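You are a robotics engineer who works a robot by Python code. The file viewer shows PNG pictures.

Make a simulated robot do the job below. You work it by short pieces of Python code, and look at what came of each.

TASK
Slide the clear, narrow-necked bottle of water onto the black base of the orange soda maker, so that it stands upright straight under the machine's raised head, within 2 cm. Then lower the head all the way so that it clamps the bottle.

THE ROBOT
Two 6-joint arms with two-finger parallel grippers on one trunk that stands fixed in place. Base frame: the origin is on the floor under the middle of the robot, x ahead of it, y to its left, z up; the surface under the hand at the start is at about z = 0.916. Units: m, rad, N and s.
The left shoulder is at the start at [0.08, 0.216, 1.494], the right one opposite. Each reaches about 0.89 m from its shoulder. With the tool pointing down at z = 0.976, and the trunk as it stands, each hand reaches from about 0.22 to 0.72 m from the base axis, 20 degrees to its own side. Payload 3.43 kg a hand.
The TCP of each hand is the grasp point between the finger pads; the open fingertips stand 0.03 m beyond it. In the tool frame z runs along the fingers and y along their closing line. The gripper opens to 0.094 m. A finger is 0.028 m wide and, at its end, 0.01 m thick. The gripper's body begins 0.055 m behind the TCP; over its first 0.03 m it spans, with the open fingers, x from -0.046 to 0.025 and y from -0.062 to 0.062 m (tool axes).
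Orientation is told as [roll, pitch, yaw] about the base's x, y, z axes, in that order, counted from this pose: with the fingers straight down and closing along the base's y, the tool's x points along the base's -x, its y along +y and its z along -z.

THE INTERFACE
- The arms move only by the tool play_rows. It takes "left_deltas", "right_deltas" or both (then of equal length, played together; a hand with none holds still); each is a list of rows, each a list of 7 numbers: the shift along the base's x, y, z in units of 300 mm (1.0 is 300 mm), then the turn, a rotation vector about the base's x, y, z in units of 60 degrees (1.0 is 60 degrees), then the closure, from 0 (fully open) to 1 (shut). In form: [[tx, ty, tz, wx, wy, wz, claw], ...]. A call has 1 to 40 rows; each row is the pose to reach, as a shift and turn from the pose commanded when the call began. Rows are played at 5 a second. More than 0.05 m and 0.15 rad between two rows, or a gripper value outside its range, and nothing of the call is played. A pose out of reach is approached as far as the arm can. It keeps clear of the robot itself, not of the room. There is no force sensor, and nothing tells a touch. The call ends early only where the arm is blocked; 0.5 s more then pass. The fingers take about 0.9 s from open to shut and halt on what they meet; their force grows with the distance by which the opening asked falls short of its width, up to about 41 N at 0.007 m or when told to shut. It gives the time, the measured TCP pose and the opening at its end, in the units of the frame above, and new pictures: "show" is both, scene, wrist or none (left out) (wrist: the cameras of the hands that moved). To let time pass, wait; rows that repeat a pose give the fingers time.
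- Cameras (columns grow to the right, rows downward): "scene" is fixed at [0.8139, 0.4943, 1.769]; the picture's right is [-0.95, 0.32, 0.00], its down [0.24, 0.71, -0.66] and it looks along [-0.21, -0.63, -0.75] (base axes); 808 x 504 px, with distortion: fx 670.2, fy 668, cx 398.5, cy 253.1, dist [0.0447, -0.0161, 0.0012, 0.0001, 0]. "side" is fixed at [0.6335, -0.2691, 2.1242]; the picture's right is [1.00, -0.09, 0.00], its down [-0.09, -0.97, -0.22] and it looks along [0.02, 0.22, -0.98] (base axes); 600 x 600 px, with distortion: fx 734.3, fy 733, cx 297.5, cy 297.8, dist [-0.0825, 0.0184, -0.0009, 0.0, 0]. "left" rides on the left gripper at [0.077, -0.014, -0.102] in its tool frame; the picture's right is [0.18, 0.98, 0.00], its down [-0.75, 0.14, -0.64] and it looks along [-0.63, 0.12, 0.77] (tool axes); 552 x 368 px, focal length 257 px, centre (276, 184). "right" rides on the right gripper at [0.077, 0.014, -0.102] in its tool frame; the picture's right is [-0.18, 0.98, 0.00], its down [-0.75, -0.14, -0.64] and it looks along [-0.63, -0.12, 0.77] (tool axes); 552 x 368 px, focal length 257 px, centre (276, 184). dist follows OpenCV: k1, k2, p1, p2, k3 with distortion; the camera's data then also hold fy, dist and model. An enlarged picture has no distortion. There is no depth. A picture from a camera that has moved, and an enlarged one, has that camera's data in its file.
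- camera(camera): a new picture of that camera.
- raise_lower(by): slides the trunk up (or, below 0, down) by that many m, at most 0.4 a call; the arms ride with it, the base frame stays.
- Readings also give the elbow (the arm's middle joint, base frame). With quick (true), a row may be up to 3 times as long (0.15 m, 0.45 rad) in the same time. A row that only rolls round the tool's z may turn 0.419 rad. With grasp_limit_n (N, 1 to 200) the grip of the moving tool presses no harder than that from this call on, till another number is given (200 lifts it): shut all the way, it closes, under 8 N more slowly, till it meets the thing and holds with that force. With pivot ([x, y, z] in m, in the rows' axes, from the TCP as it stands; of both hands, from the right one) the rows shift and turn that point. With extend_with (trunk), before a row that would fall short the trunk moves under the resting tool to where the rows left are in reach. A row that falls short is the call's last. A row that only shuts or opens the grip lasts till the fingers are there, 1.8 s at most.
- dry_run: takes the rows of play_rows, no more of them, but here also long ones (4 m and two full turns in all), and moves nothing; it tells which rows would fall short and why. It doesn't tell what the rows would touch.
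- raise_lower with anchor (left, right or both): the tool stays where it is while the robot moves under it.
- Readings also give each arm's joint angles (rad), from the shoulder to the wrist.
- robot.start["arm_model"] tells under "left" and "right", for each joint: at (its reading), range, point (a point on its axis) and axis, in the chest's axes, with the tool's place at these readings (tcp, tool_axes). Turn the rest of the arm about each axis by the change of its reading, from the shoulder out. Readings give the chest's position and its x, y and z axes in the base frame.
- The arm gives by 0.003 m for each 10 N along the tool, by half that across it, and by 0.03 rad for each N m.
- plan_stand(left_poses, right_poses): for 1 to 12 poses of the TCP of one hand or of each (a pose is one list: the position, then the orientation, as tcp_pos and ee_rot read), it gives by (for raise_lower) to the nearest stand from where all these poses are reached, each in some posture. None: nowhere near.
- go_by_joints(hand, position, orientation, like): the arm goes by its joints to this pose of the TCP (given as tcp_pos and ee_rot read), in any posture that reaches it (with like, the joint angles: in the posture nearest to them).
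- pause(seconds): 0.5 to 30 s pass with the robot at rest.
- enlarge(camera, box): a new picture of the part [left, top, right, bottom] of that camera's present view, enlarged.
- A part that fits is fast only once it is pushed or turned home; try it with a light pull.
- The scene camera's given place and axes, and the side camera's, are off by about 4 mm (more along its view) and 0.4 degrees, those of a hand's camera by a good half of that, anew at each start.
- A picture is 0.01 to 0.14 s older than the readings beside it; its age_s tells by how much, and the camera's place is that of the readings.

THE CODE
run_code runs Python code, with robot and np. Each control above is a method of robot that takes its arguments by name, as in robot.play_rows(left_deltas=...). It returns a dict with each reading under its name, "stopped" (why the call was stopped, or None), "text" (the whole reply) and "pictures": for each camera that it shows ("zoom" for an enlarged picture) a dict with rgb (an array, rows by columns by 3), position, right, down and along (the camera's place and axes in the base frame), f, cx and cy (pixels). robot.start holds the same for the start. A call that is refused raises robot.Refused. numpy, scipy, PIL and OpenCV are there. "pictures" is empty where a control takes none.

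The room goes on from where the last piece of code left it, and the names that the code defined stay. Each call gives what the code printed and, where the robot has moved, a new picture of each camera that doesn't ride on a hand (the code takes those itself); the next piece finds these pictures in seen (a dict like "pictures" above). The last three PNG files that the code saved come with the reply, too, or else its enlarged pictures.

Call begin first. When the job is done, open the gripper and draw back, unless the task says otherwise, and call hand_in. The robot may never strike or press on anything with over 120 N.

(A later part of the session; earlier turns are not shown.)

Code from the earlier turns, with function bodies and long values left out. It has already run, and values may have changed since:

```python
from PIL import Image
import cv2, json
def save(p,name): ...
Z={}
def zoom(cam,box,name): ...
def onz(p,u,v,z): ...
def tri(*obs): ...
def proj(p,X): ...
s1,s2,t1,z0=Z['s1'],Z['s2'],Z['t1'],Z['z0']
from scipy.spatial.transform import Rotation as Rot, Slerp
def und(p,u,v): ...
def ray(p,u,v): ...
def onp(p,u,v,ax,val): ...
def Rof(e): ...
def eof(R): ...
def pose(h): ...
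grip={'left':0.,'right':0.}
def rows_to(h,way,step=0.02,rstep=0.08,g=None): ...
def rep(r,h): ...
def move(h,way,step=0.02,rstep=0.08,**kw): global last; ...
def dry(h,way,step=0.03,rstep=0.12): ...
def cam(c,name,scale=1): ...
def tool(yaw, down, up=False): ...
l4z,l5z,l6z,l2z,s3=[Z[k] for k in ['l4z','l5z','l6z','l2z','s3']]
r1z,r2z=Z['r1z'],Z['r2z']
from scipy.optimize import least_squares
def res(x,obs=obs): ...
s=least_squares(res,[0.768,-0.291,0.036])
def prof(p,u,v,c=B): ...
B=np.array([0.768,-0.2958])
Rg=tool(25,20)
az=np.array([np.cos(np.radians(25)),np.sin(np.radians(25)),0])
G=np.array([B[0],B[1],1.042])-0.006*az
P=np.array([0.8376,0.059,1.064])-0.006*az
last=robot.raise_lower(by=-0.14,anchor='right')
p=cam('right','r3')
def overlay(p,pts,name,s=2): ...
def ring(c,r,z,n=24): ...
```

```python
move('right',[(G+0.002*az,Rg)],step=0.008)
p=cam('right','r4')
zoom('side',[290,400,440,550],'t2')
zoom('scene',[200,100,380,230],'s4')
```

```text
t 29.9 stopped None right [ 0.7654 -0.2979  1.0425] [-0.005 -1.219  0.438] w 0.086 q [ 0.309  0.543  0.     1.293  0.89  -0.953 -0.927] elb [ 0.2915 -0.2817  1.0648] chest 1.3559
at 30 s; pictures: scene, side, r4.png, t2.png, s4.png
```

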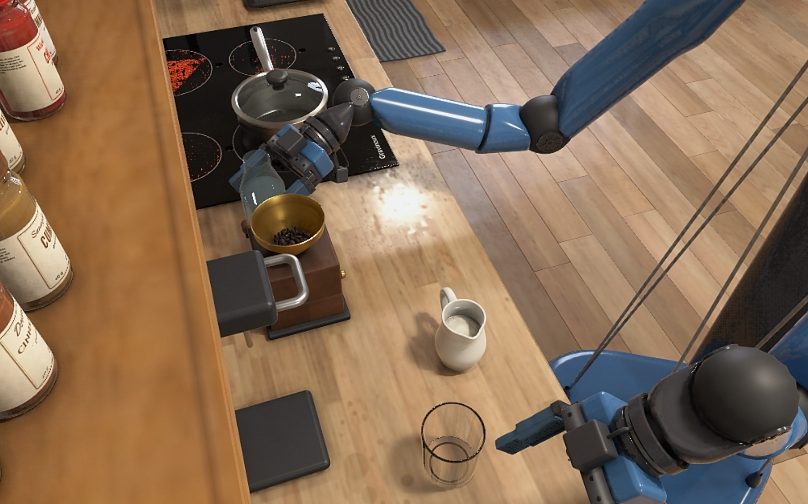

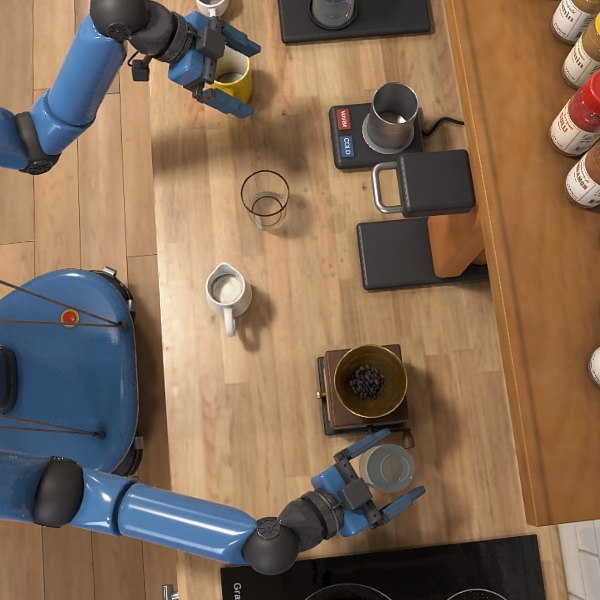

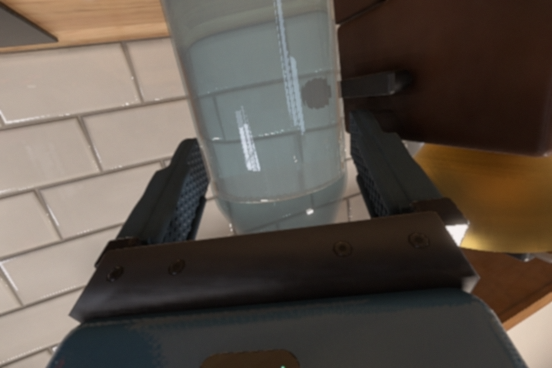

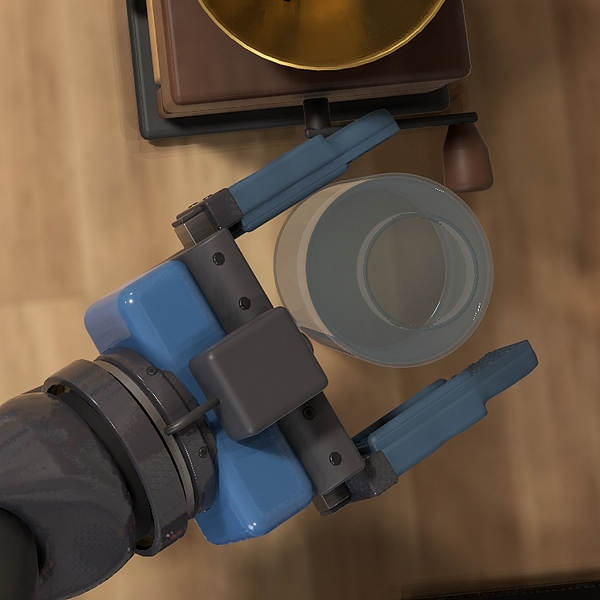

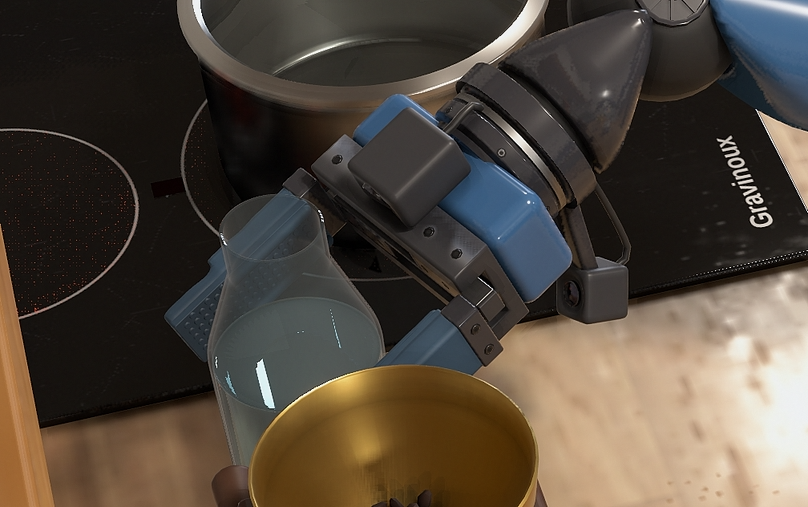

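```python
def setgrip(h,vals,**kw):
    global last
    r=robot.play_rows(**{h+'_deltas':[[0,0,0,0,0,0,float(v)] for v in vals]},**kw); last=r; grip[h]=float(vals[-1]); rep(r,h); return r
setgrip('right',[0.14,0.19,0.23,0.26,0.29,0.33,0.4,0.6,1,1],grasp_limit_n=32)
Gp,GR=pose('right')
cam('right','r5')
move('right',[(Gp+[0,0,0.006],None),(Gp+[-0.016,-0.012,0.014],None),(Gp+[-0.02,-0.015,0.04],None)],step=0.005)
cam('right','r6')
zoom('side',[290,400,440,550],'t3')
```

```text
t 32.5 stopped None right [ 0.7649 -0.2955  1.0423] [ 0.006 -1.227  0.428] w 0.071 q [ 0.309  0.543  0.     1.293  0.899 -0.953 -0.929] elb [ 0.2875 -0.2816  1.066 ] chest 1.3559
t 36.2 stopped None right [ 0.7449 -0.3122  1.0827] [ 0.009 -1.222  0.426] w 0.071 q [ 0.349  0.525  0.     1.454  0.855 -1.075 -0.826] elb [ 0.2817 -0.2905  1.0614] chest 1.3574
at 36 s; pictures: scene, side, r5.png, r6.png, t3.png
```

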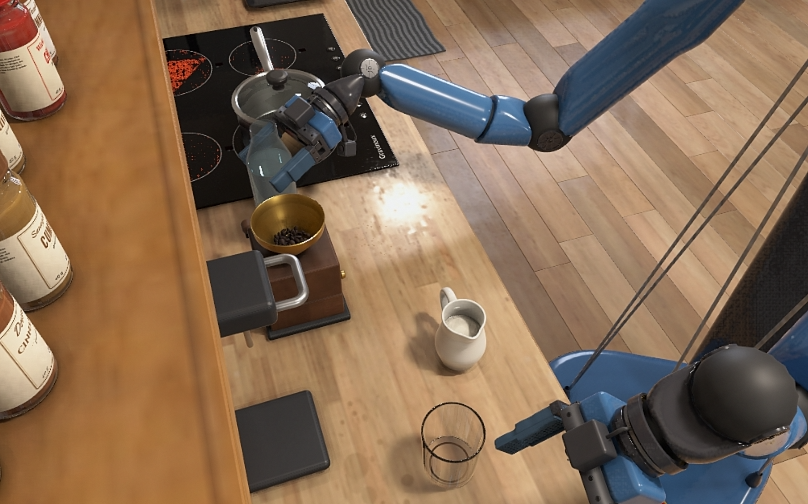

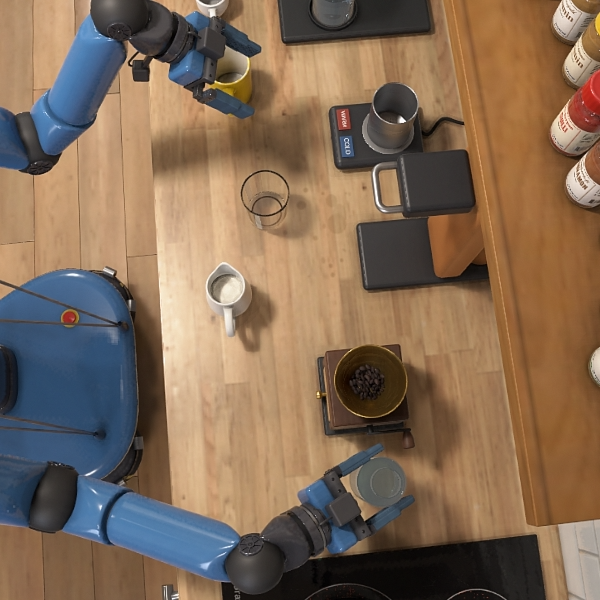

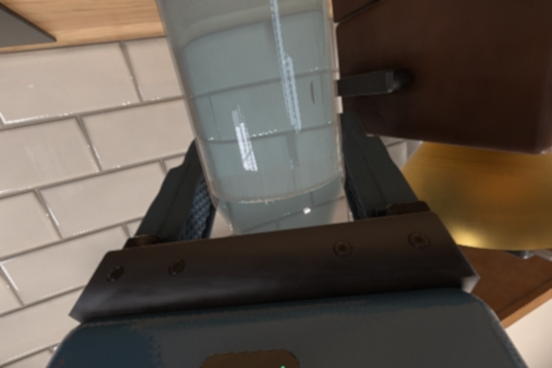

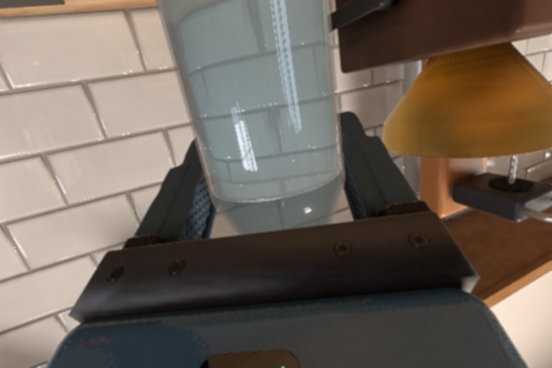

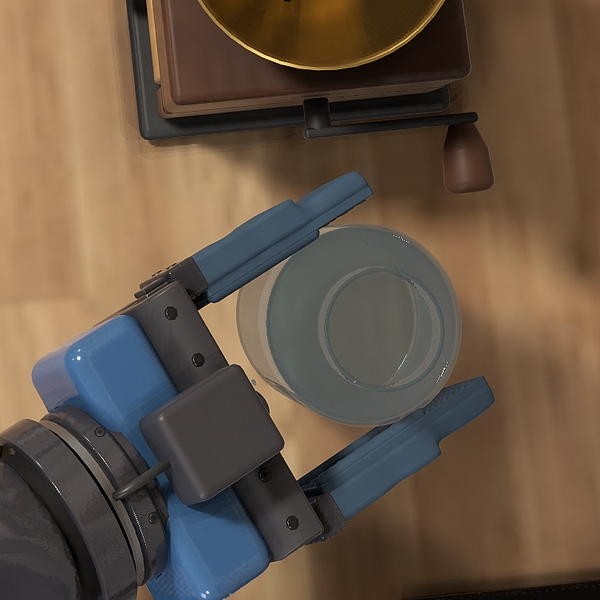

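```python
move('right',[([0.72,-0.315,1.16],GR),([0.70,-0.30,1.265],GR)],step=0.012)
move('right',[([0.695,-0.01,1.265],GR)],step=0.014)
```

```text
t 39.7 stopped None right [ 0.6981 -0.299   1.2658] [-0.004 -1.225  0.439] w 0.071 q [ 0.354  0.682  0.     1.838  0.735 -1.457 -0.431] elb [ 0.3199 -0.3047  1.0997] chest 1.3574
t 44.5 stopped None right [ 0.696  -0.0094  1.2653] [ 0.013 -1.229  0.42 ] w 0.071 q [-0.276  0.651  0.     1.899  0.152 -1.326 -0.086] elb [ 0.3198 -0.1476  1.0911] chest 1.3574
at 45 s; pictures: scene, side
```

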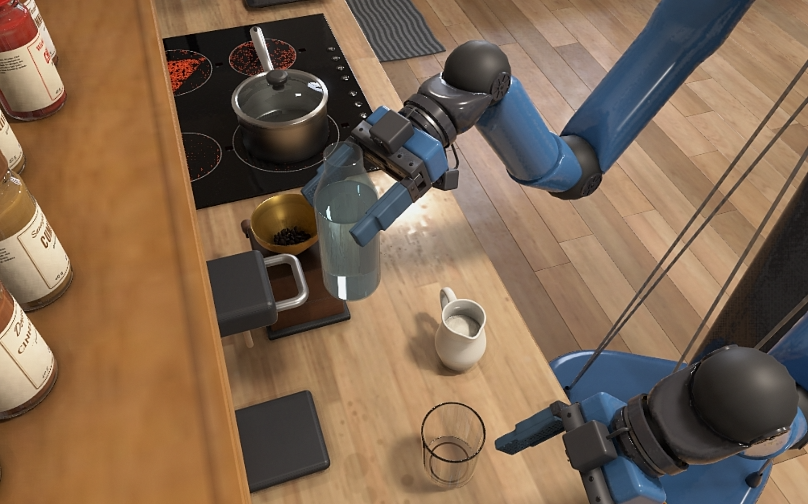

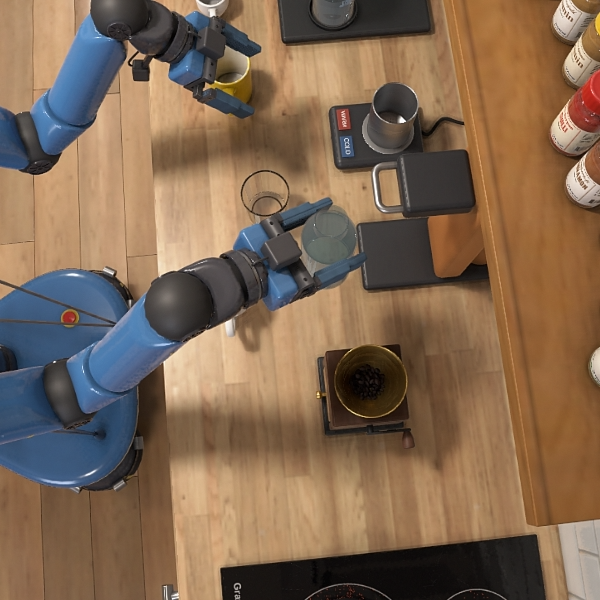

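```python
move('right',[([0.70,-0.005,1.16],GR),([0.735,0.015,1.12],GR),([0.765,0.03,1.085],GR)],step=0.011)
move('left',[([0.66,0.25,1.125],tool(-42,40))])
cam('left','l7')
cam('right','r7')
```

```text
t 49.2 stopped None right [0.7645 0.0304 1.0837] [ 0.013 -1.229  0.422] w 0.071 q [-0.312  0.567  0.     1.381  0.173 -0.726 -0.166] elb [ 0.2956 -0.1458  1.0699] chest 1.3568
t 51.7 stopped None left [0.6573 0.2493 1.1268] [ 0.002 -0.873 -0.726] w 0.0941 q [ 0.291  0.555  0.     1.773  0.717 -1.719 -0.677] elb [0.292  0.28   1.0684] chest 1.3568
at 52 s; pictures: scene, side, l7.png, r7.png
```

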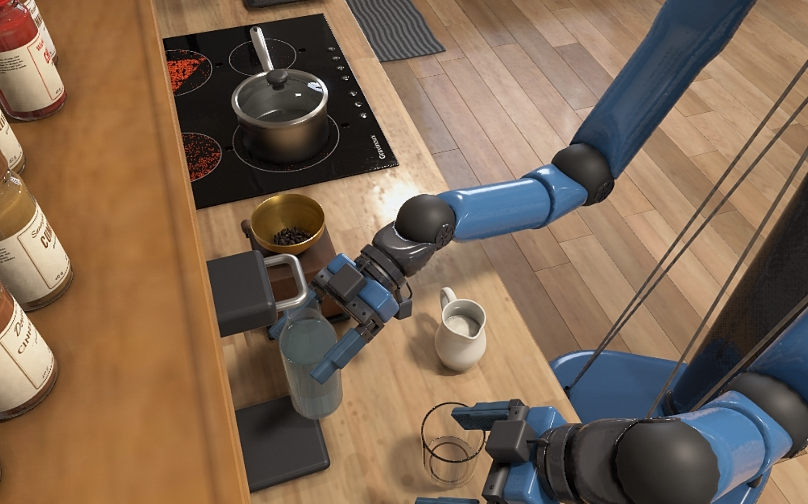

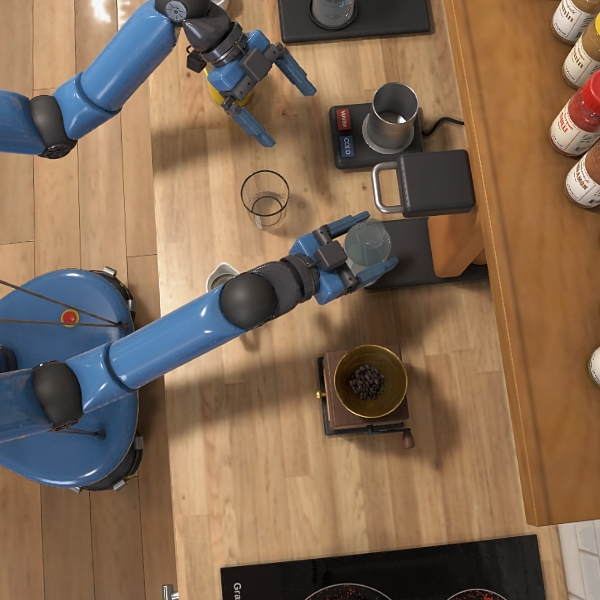

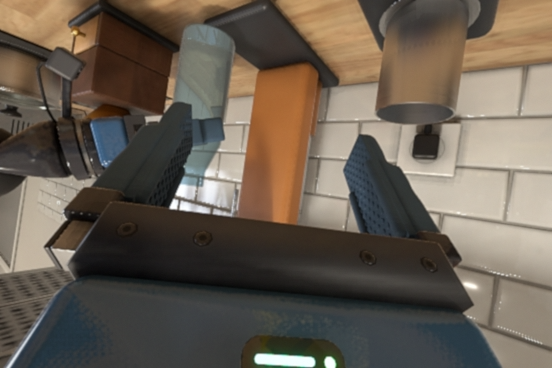

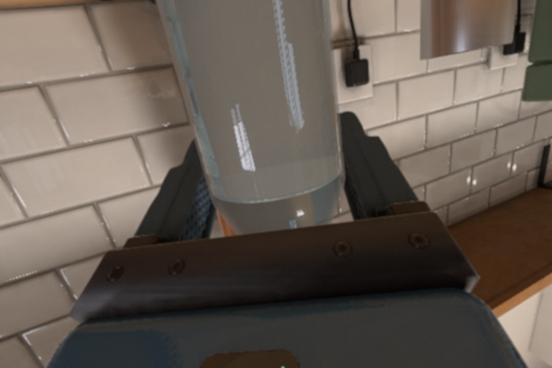

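```python
move('left',[([0.69,0.22,1.135],tool(-55,38))])
zoom('left',[130,0,430,230],'l8z')
zoom('left',[220,140,350,225],'l9z')
```

```text
t 52.7 stopped None left [0.6922 0.22   1.1346] [-0.001 -0.912 -0.965] w 0.0941 q [ 0.26   0.693  0.     1.517  0.852 -1.721 -0.871] elb [0.332  0.2815 1.0999] chest 1.3567
at 53 s; pictures: scene, side, l8z.png, l9z.png
```

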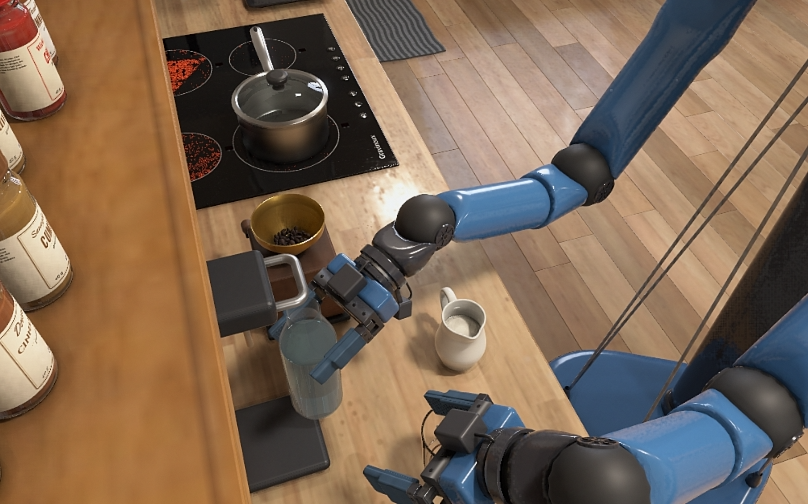

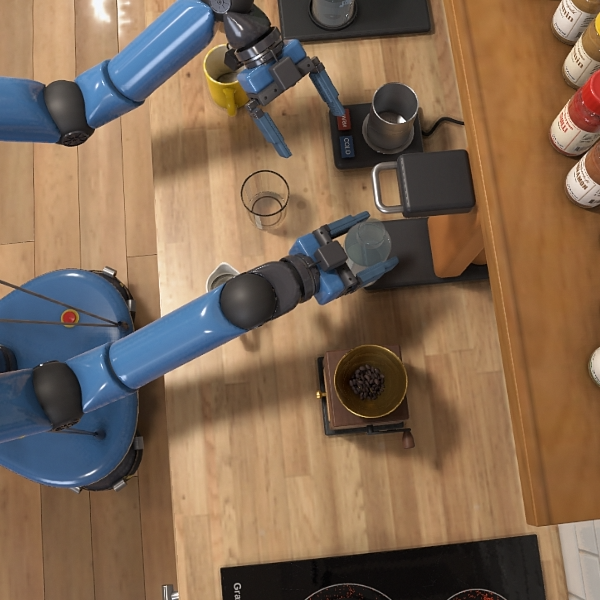

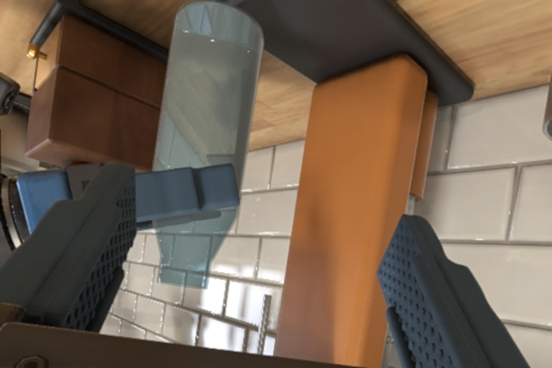

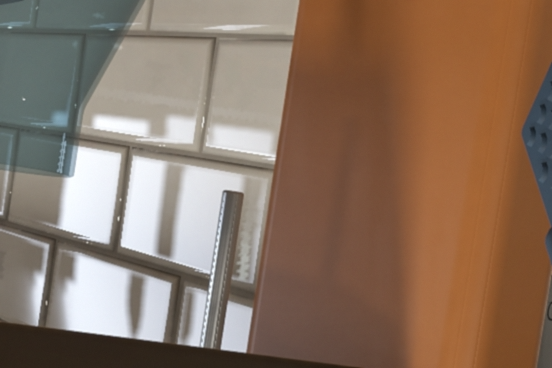

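```python
l8z,l9z=Z['l8z'],Z['l9z']
print(l8z['position'])
N,e=tri((l9z,233,192),(l4z,295,232),(l2z,301,36)); print('nozzle',N,e)
pr,Rr=pose('right'); c=pr[:2]+0.003*az[:2]
print('mouth',prof(l9z,74,177,c),prof(l8z,159,283,c),prof(l8z,206,288,c),'nozzle',prof(l9z,233,192,N))
zoom('scene',[230,290,400,440],'s5')
zoom('side',[320,190,440,310],'t4')
overlay(l8z,ring(c,.035,pr[2]-0.128)+ring(c,.035,pr[2]+0.012)+ring(c,.019,pr[2]+0.07),'l8o.png')
```

```text
[0.6088 0.317  1.136 ]
nozzle [0.836  0.0587 1.1466] [0.0006, 0.0008, 0.001]
mouth (np.float64(0.022039034268018915), np.float64(1.148635188051249)) (np.float64(0.015468211956234795), np.float64(1.1490295040028697)) (np.float64(0.02044441241985047), np.float64(1.147796895717465)) nozzle (np.float64(0.0006125593525009428), np.float64(1.146806051874763))
at 53 s; pictures: s5.png, t4.png, l8o.png
```

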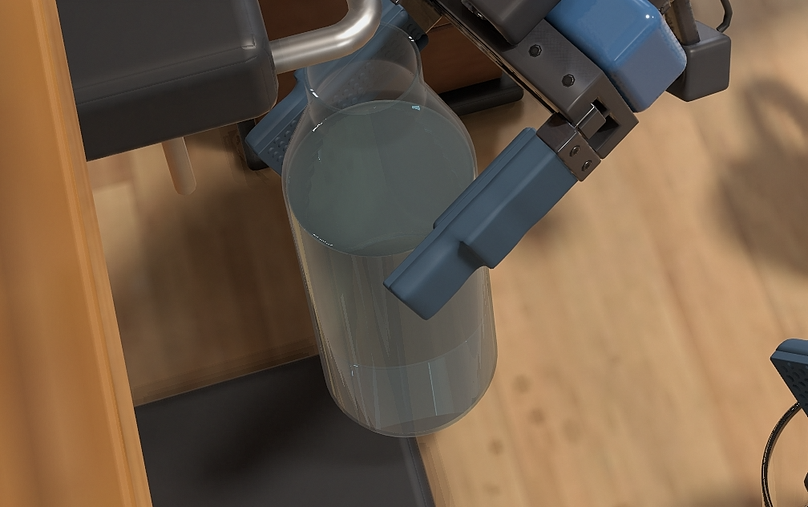

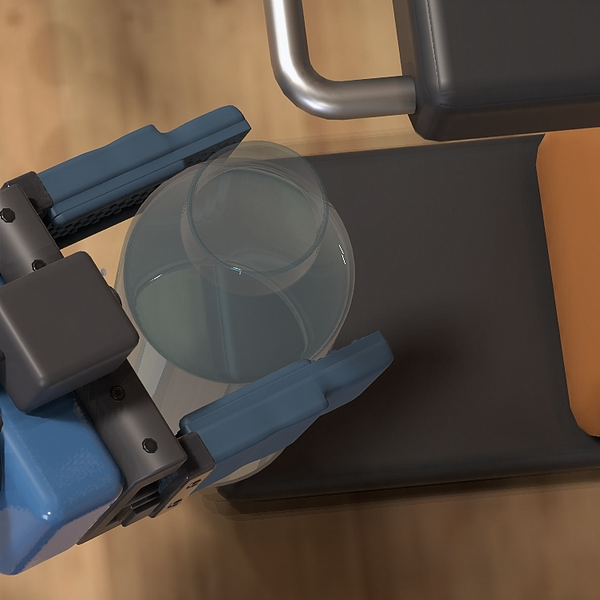

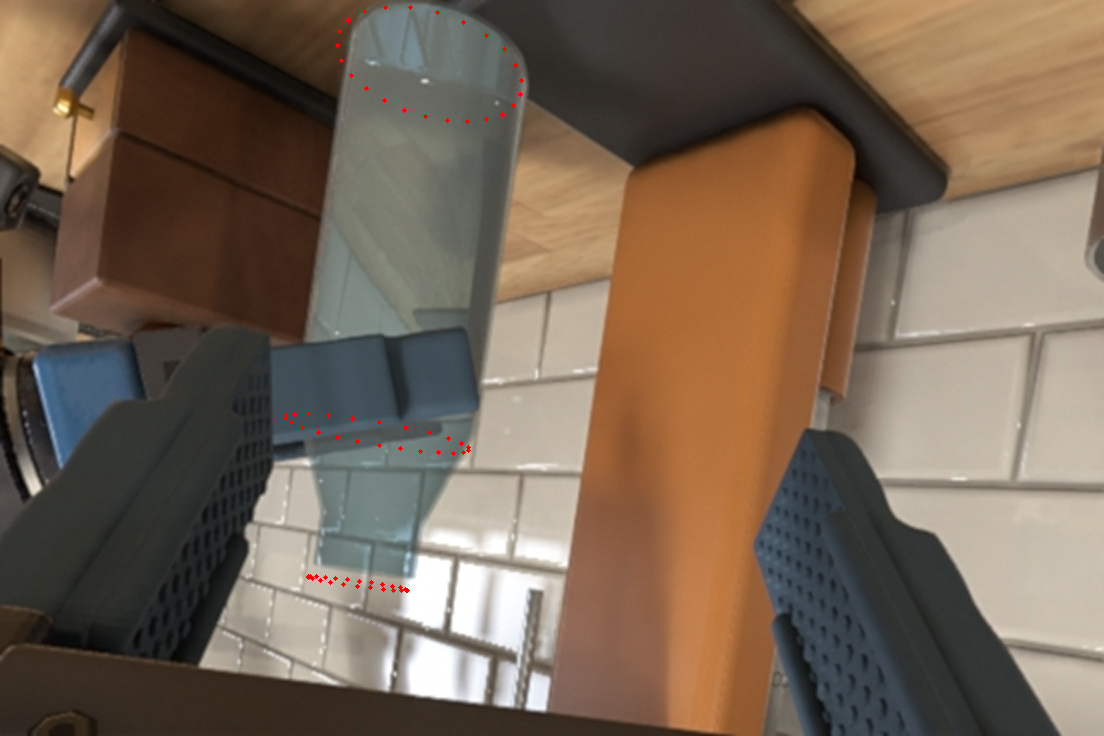

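```python
move('right',[([0.772,0.042,1.070],GR),([0.802,0.053,1.070],GR)],step=0.006)
p=zoom('left',[130,0,430,230],'l10z')
p=zoom('left',[210,140,340,225],'l11z')
```

```text
t 55.6 stopped None right [0.8029 0.0518 1.0712] [-0.006 -1.223  0.437] w 0.071 q [-0.328  0.696  0.     1.117  0.173 -0.599 -0.182] elb [ 0.3285 -0.1288  1.1009] chest 1.3568
at 56 s; pictures: scene, side, l10z.png, l11z.png
```

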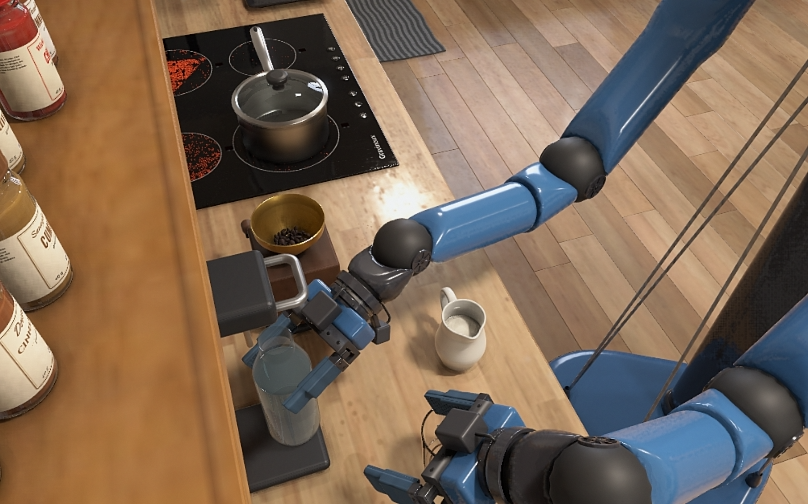

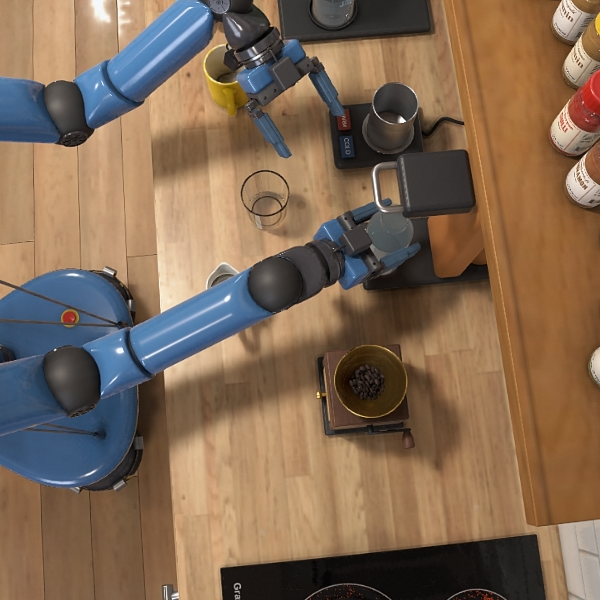

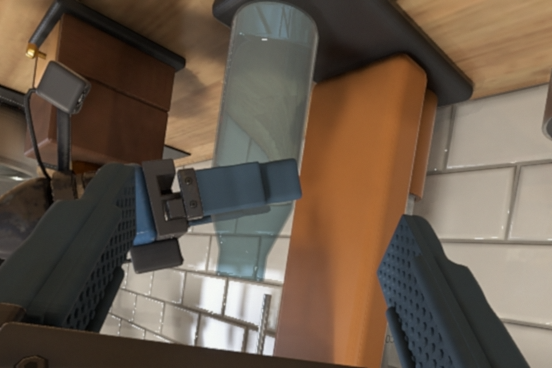

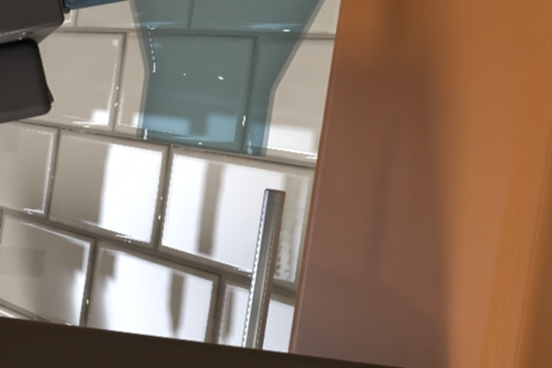

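```python
move('right',[([0.831,0.057,1.068],GR)],step=0.005)
p=zoom('left',[240,140,340,215],'l12z')
p=zoom('scene',[215,310,325,400],'s6')
p=zoom('left',[130,0,430,230],'l13z')
```

```text
t 57.1 stopped None right [0.8313 0.0579 1.0676] [ 0.012 -1.227  0.423] w 0.071 q [-0.321  0.801  0.     0.906  0.225 -0.492 -0.234] elb [ 0.3493 -0.1241  1.1309] chest 1.3568
at 57 s; pictures: scene, side, l12z.png, s6.png, l13z.png
```

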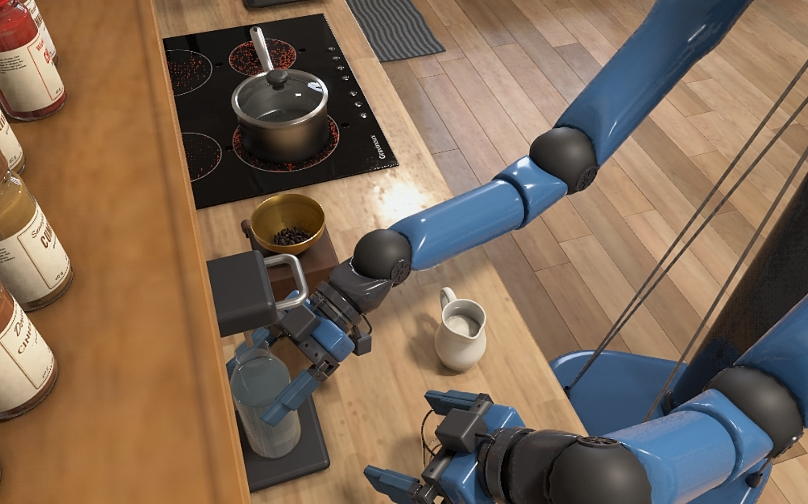

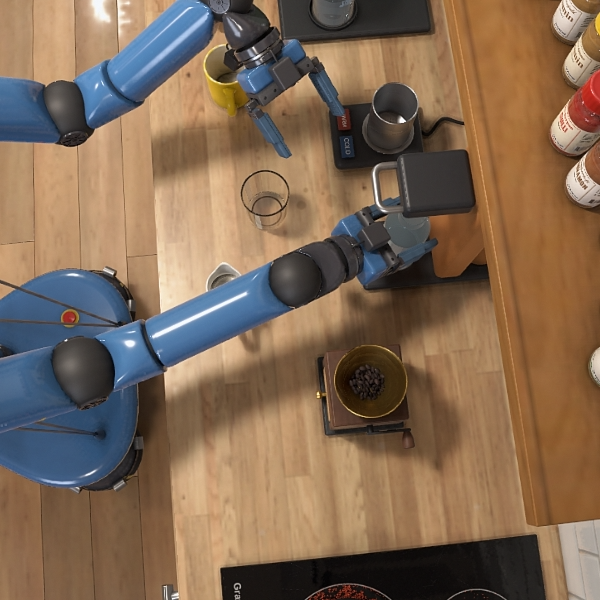

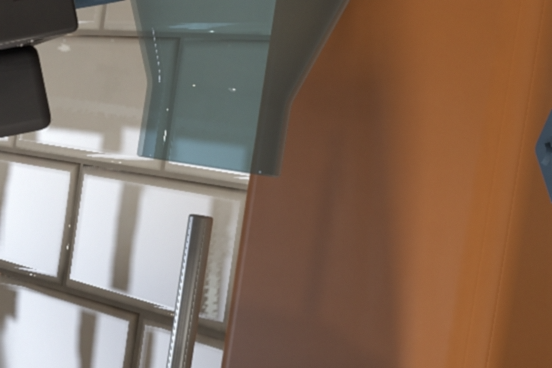

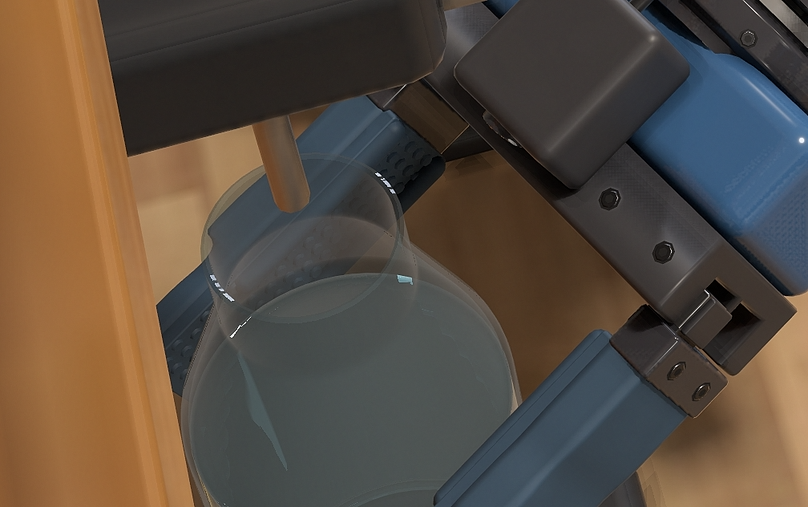

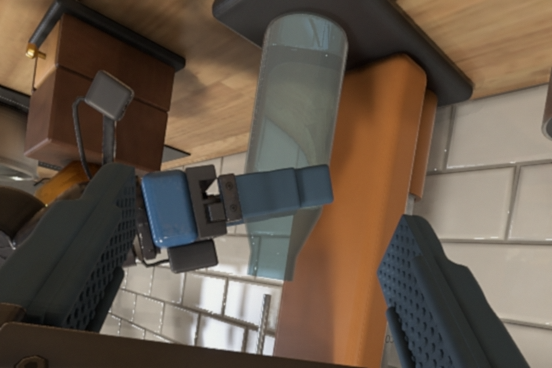

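```python
a,b=Z['l12z'],Z['s6']
print('mouth',tri((a,208,166),(b,302,234)),'nozzle',tri((a,200,216),(b,294,200)))
ims=[]
def mouthpic():
    p=robot.enlarge(camera='left',box=[240,110,340,200])['pictures']['zoom']; return p
ims.append(mouthpic())
for z in [1.063,1.060,1.0575]:
    move('right',[([0.831,0.0575,z],GR)],step=0.002)
    ims.append(mouthpic())
Image.fromarray(np.vstack([np.hstack([i['rgb'] for i in ims[:2]]),np.hstack([i['rgb'] for i in ims[2:]])]).astype('uint8')).save('seq.png')
```

```text
mouth (array([0.8387, 0.0516, 1.1325]), [0.0011, 0.0011]) nozzle (array([0.838 , 0.0527, 1.1464]), [0.0007, 0.0007])
t 57.9 stopped None right [0.8306 0.056  1.0627] [-0.005 -1.231  0.439] w 0.071 q [-0.321  0.798  0.     0.899  0.23  -0.476 -0.244] elb [ 0.3518 -0.1252  1.1304] chest 1.3568
t 58.8 stopped None right [0.8318 0.0586 1.0612] [ 0.013 -1.225  0.422] w 0.071 q [-0.323  0.806  0.     0.878  0.234 -0.471 -0.244] elb [ 0.3523 -0.1272  1.1309] chest 1.3568
t 59.5 stopped None right [0.829  0.0567 1.0605] [ 0.01  -1.237  0.423] w 0.071 q [-0.321  0.798  0.     0.887  0.241 -0.461 -0.25 ] elb [ 0.3515 -0.1272  1.1287] chest 1.3568
at 60 s; pictures: scene, side, seq.png
```

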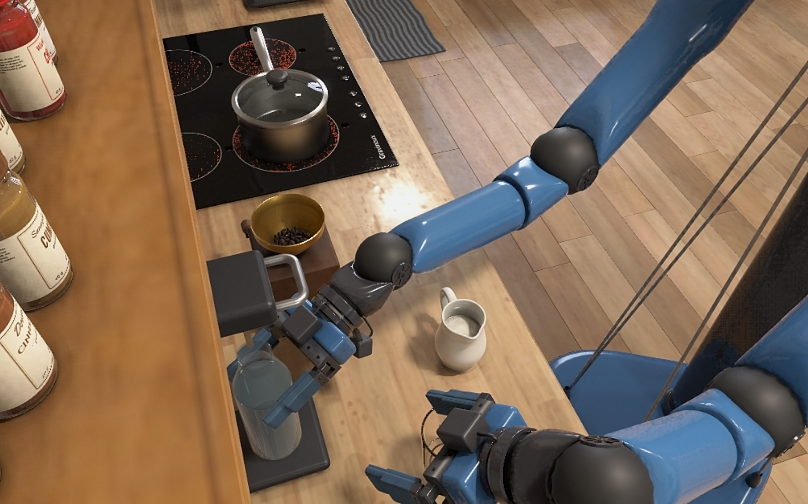

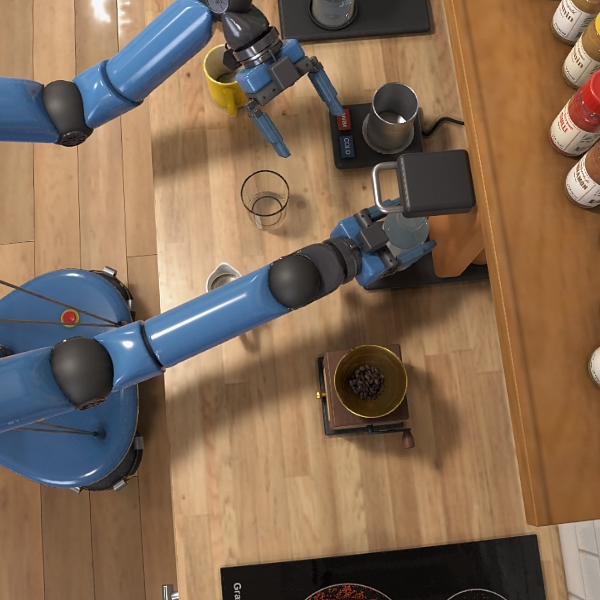

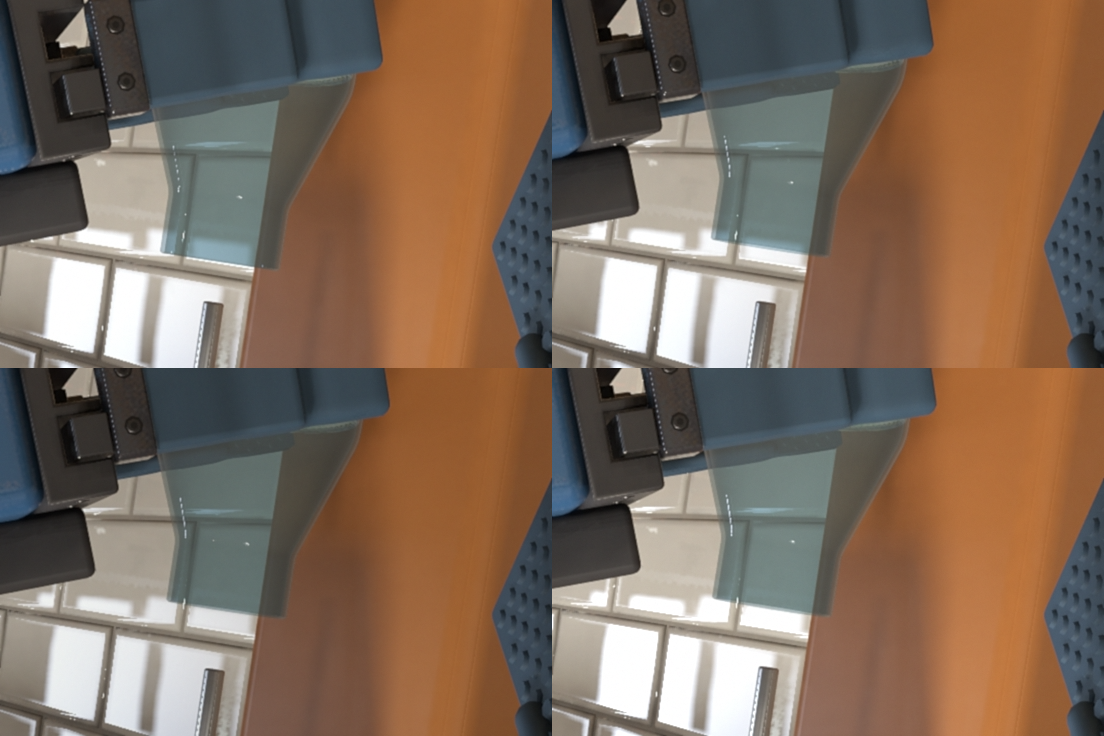

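```python
setgrip('right',[0.4,0.28,0.24,0.21,0.18,0.14,0.08,0.0,0.0])
p0,_=pose('right')
move('right',[(p0-0.075*az+[0,0,0.006],GR)],step=0.008)
zoom('left',[130,0,430,230],'l14z')
cam('right','r8')
```

```text
t 62.7 stopped None right [0.8298 0.0555 1.0576] [ 0.005 -1.229  0.429] w 0.0939 q [-0.321  0.796  0.     0.883  0.239 -0.461 -0.251] elb [ 0.352  -0.1248  1.1306] chest 1.3567
t 65.6 stopped None right [0.7622 0.0247 1.0632] [ 0.005 -1.229  0.429] w 0.0939 q [-0.304  0.543  0.     1.356  0.192 -0.681 -0.192] elb [ 0.2922 -0.1498  1.0657] chest 1.3567
at 66 s; pictures: scene, side, l14z.png, r8.png
```

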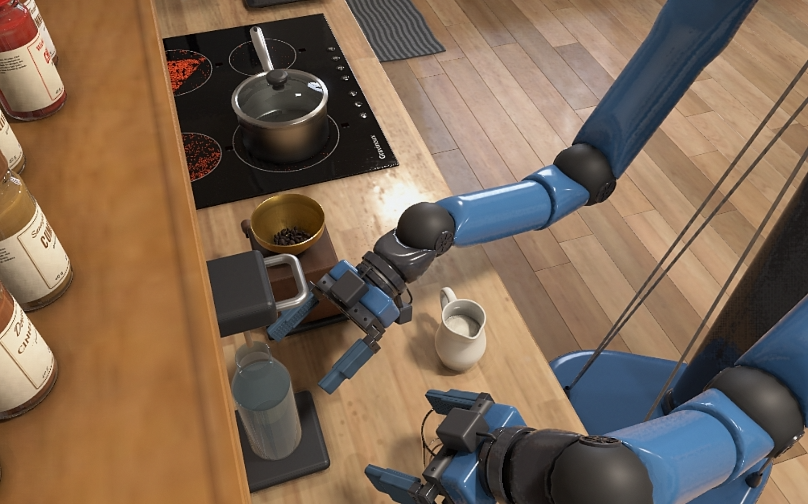

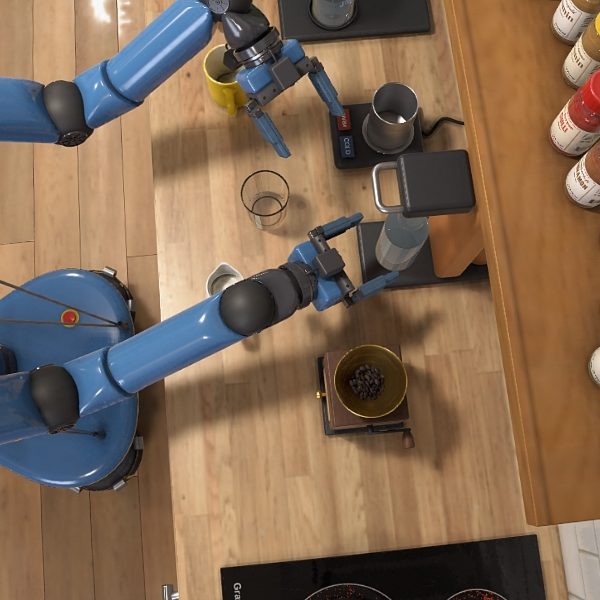

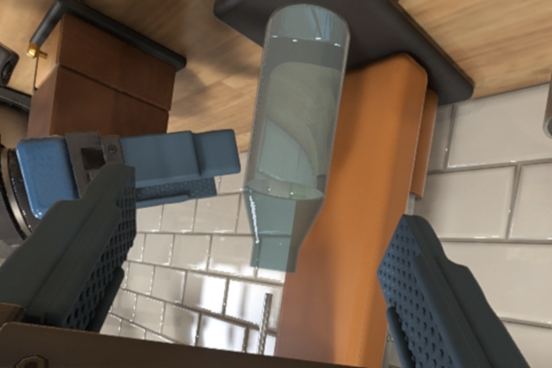

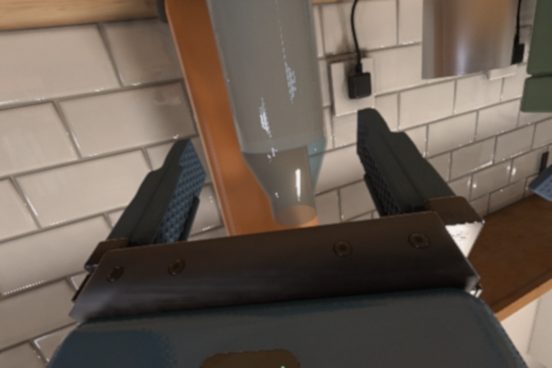

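```python
move('right',[([0.71,0.0,1.12],GR),([0.67,0.0,1.20],tool(20,12))],step=0.015)
def Rz(a): return Rot.from_euler('z',a,degrees=True).as_matrix()
for s in (90,-90):
    Rh=tool(8,0)@Rz(s); print(s,'tool x',Rh[:,0])
    dry('right',[([0.68,0.045,1.245],Rh),([0.757,0.057,1.245],None),([0.757,0.057,1.15],None)])
```

```text
t 68.4 stopped None right [0.6686 0.0001 1.1984] [-0.006 -1.36   0.358] w 0.0939 q [-0.351  0.414  0.     1.957  0.002 -1.011 -0.002] elb [ 0.2492 -0.1556  1.0421] chest 1.3567
90 tool x [-0.1392  0.9903 -0.    ]
every row is in reach
-90 tool x [ 0.1392 -0.9903 -0.    ]
every row is in reach
at 68 s; pictures: scene, side
```

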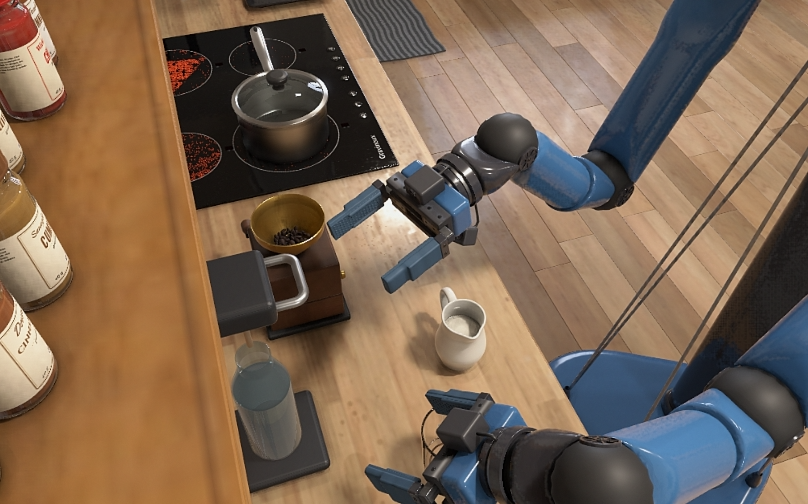

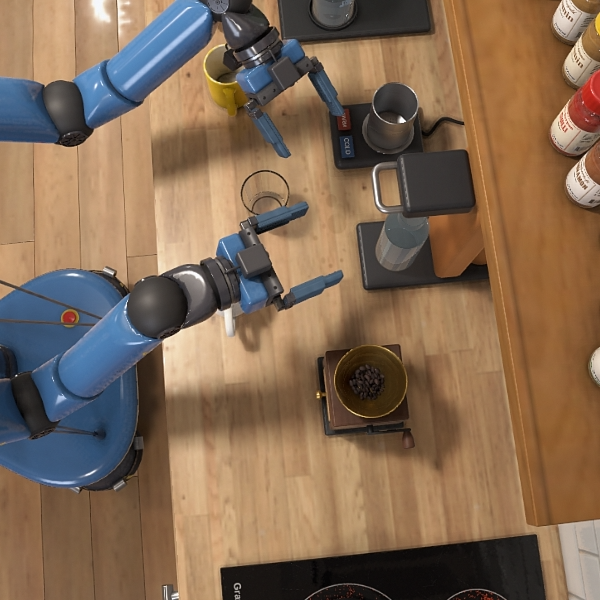

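```python
Rh=tool(8,0)@Rz(-90)
grip['right']=0.5
move('right',[([0.68,0.047,1.245],Rh)],rstep=0.1)
move('left',[([0.70,0.23,1.215],tool(-60,28))])
cam('right','r9')
cam('left','l15')
zoom('right',[200,40,410,220],'r9z')
zoom('left',[190,90,370,220],'l15z')
```

```text
t 72.0 stopped None right [0.6816 0.0476 1.2471] [-1.568  0.002  1.71 ] w 0.0467 q [-0.532  0.499  0.     1.831 -0.543 -0.838 -1.189] elb [ 0.2559 -0.111   1.0574] chest 1.3567
t 74.1 stopped None left [0.7032 0.2298 1.215 ] [ 0.002 -1.078 -1.053] w 0.0941 q [ 0.311  0.824  0.     1.442  1.063 -1.735 -0.867] elb [0.3584 0.3033 1.1348] chest 1.3567
at 74 s; pictures: scene, side, l15.png, r9z.png, l15z.png
```

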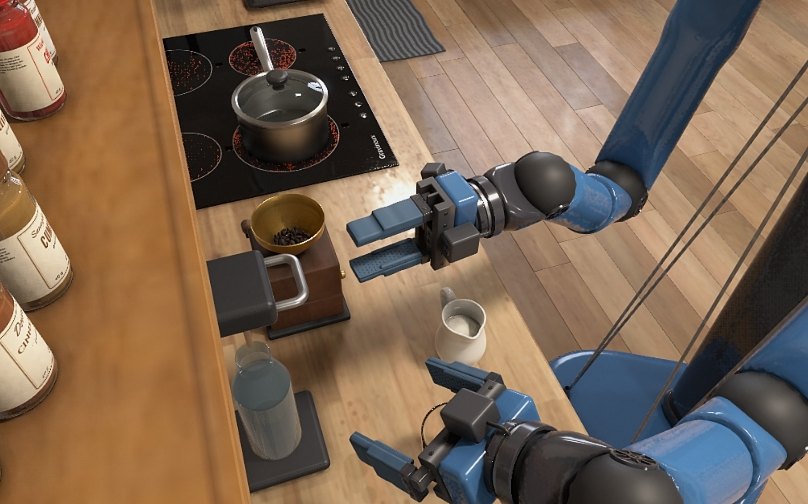

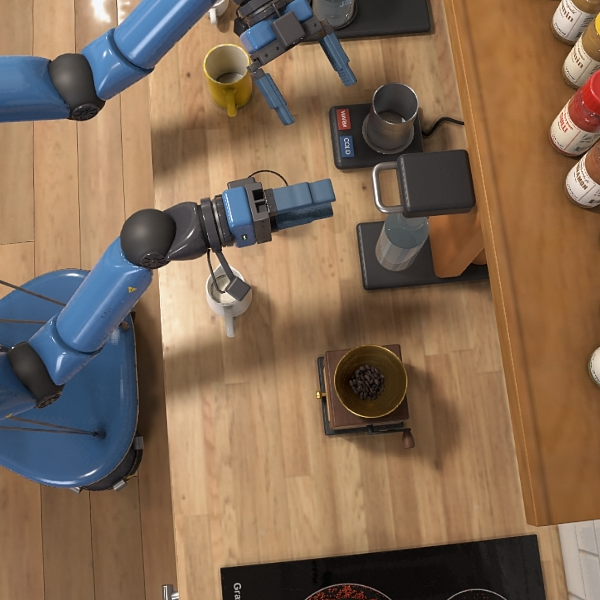

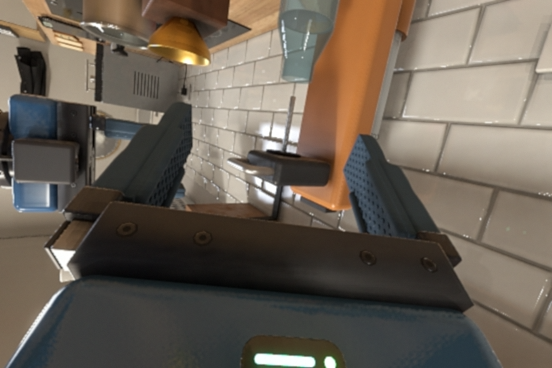

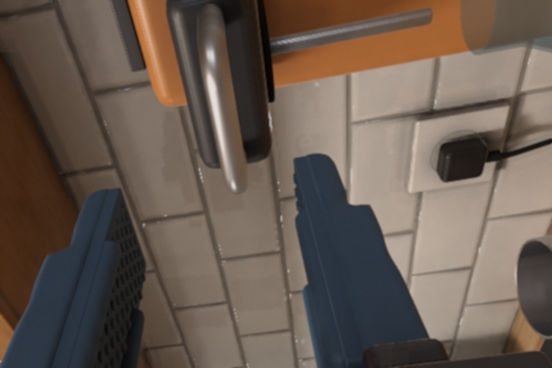

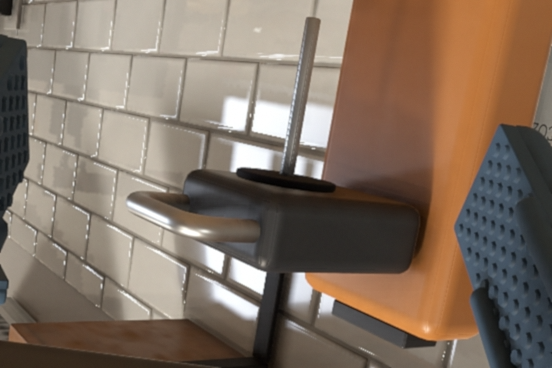

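```python
a,b=Z['r9z'],Z['l15z']
print(onp(a,221,100,0,0.769),onp(a,235,180,0,0.769),onp(b,160,211,0,0.769),onp(b,255,232,1,0.087),onp(a,209,14,1,0.032))
print('collar',prof(b,237,172,N),prof(b,335,186,N),prof(a,273,98,N))
print('head bottom/top', onp(b,340,196,1,0.1),onp(b,340,273,1,0.1))
print('bar centre',tri((a,225,115),(b,152,207)),tri((a,225,115),(z0,215,197)))
print('mouth',tri((Z['l14z'],274,269),(a,462,20)) )
```

```text
[0.769  0.0484 1.2441] [0.769  0.0835 1.2446] [0.769  0.0651 1.2386] [0.8028 0.087  1.2412] [0.8055 0.032  1.2446]
collar (np.float64(0.023325251349620612), np.float64(1.2207992950845208)) (np.float64(0.023146689192896062), np.float64(1.2197135845360059)) (np.float64(0.02505004093834502), np.float64(1.2230764628291986))
head bottom/top [0.8343 0.1    1.2212] [0.8425 0.1    1.255 ]
bar centre (array([0.7703, 0.0547, 1.2413]), [0.0025, 0.0025]) (array([0.7672, 0.0579, 1.2447]), [0.004, 0.004])
mouth (array([0.8331, 0.0653, 1.1304]), [0.0059, 0.0059])
at 74 s; pictures: none, as the robot has not moved
```

```python
move('right',[([0.757,0.0575,1.244],Rh)],step=0.009)
zoom('right',[180,40,420,240],'r10z')
setgrip('right',[0.65,0.75,0.82,0.88,1,1],grasp_limit_n=25)
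zoom('left',[150,20,400,220],'l16z')
zoom('side',[320,130,490,280],'t5')
```

```text
t 76.5 stopped None right [0.7561 0.0577 1.2436] [-1.575  0.004  1.71 ] w 0.0467 q [-0.478  0.658  0.     1.518 -0.56  -0.679 -1.122] elb [ 0.3019 -0.0987  1.092 ] chest 1.3567
t 79.4 stopped None right [0.7567 0.0581 1.2421] [-1.57   0.002  1.708] w 0.0095 q [-0.48   0.658  0.     1.52  -0.559 -0.684 -1.124] elb [ 0.3019 -0.0987  1.092 ] chest 1.3572
at 79 s; pictures: scene, side, r10z.png, l16z.png, t5.png
```

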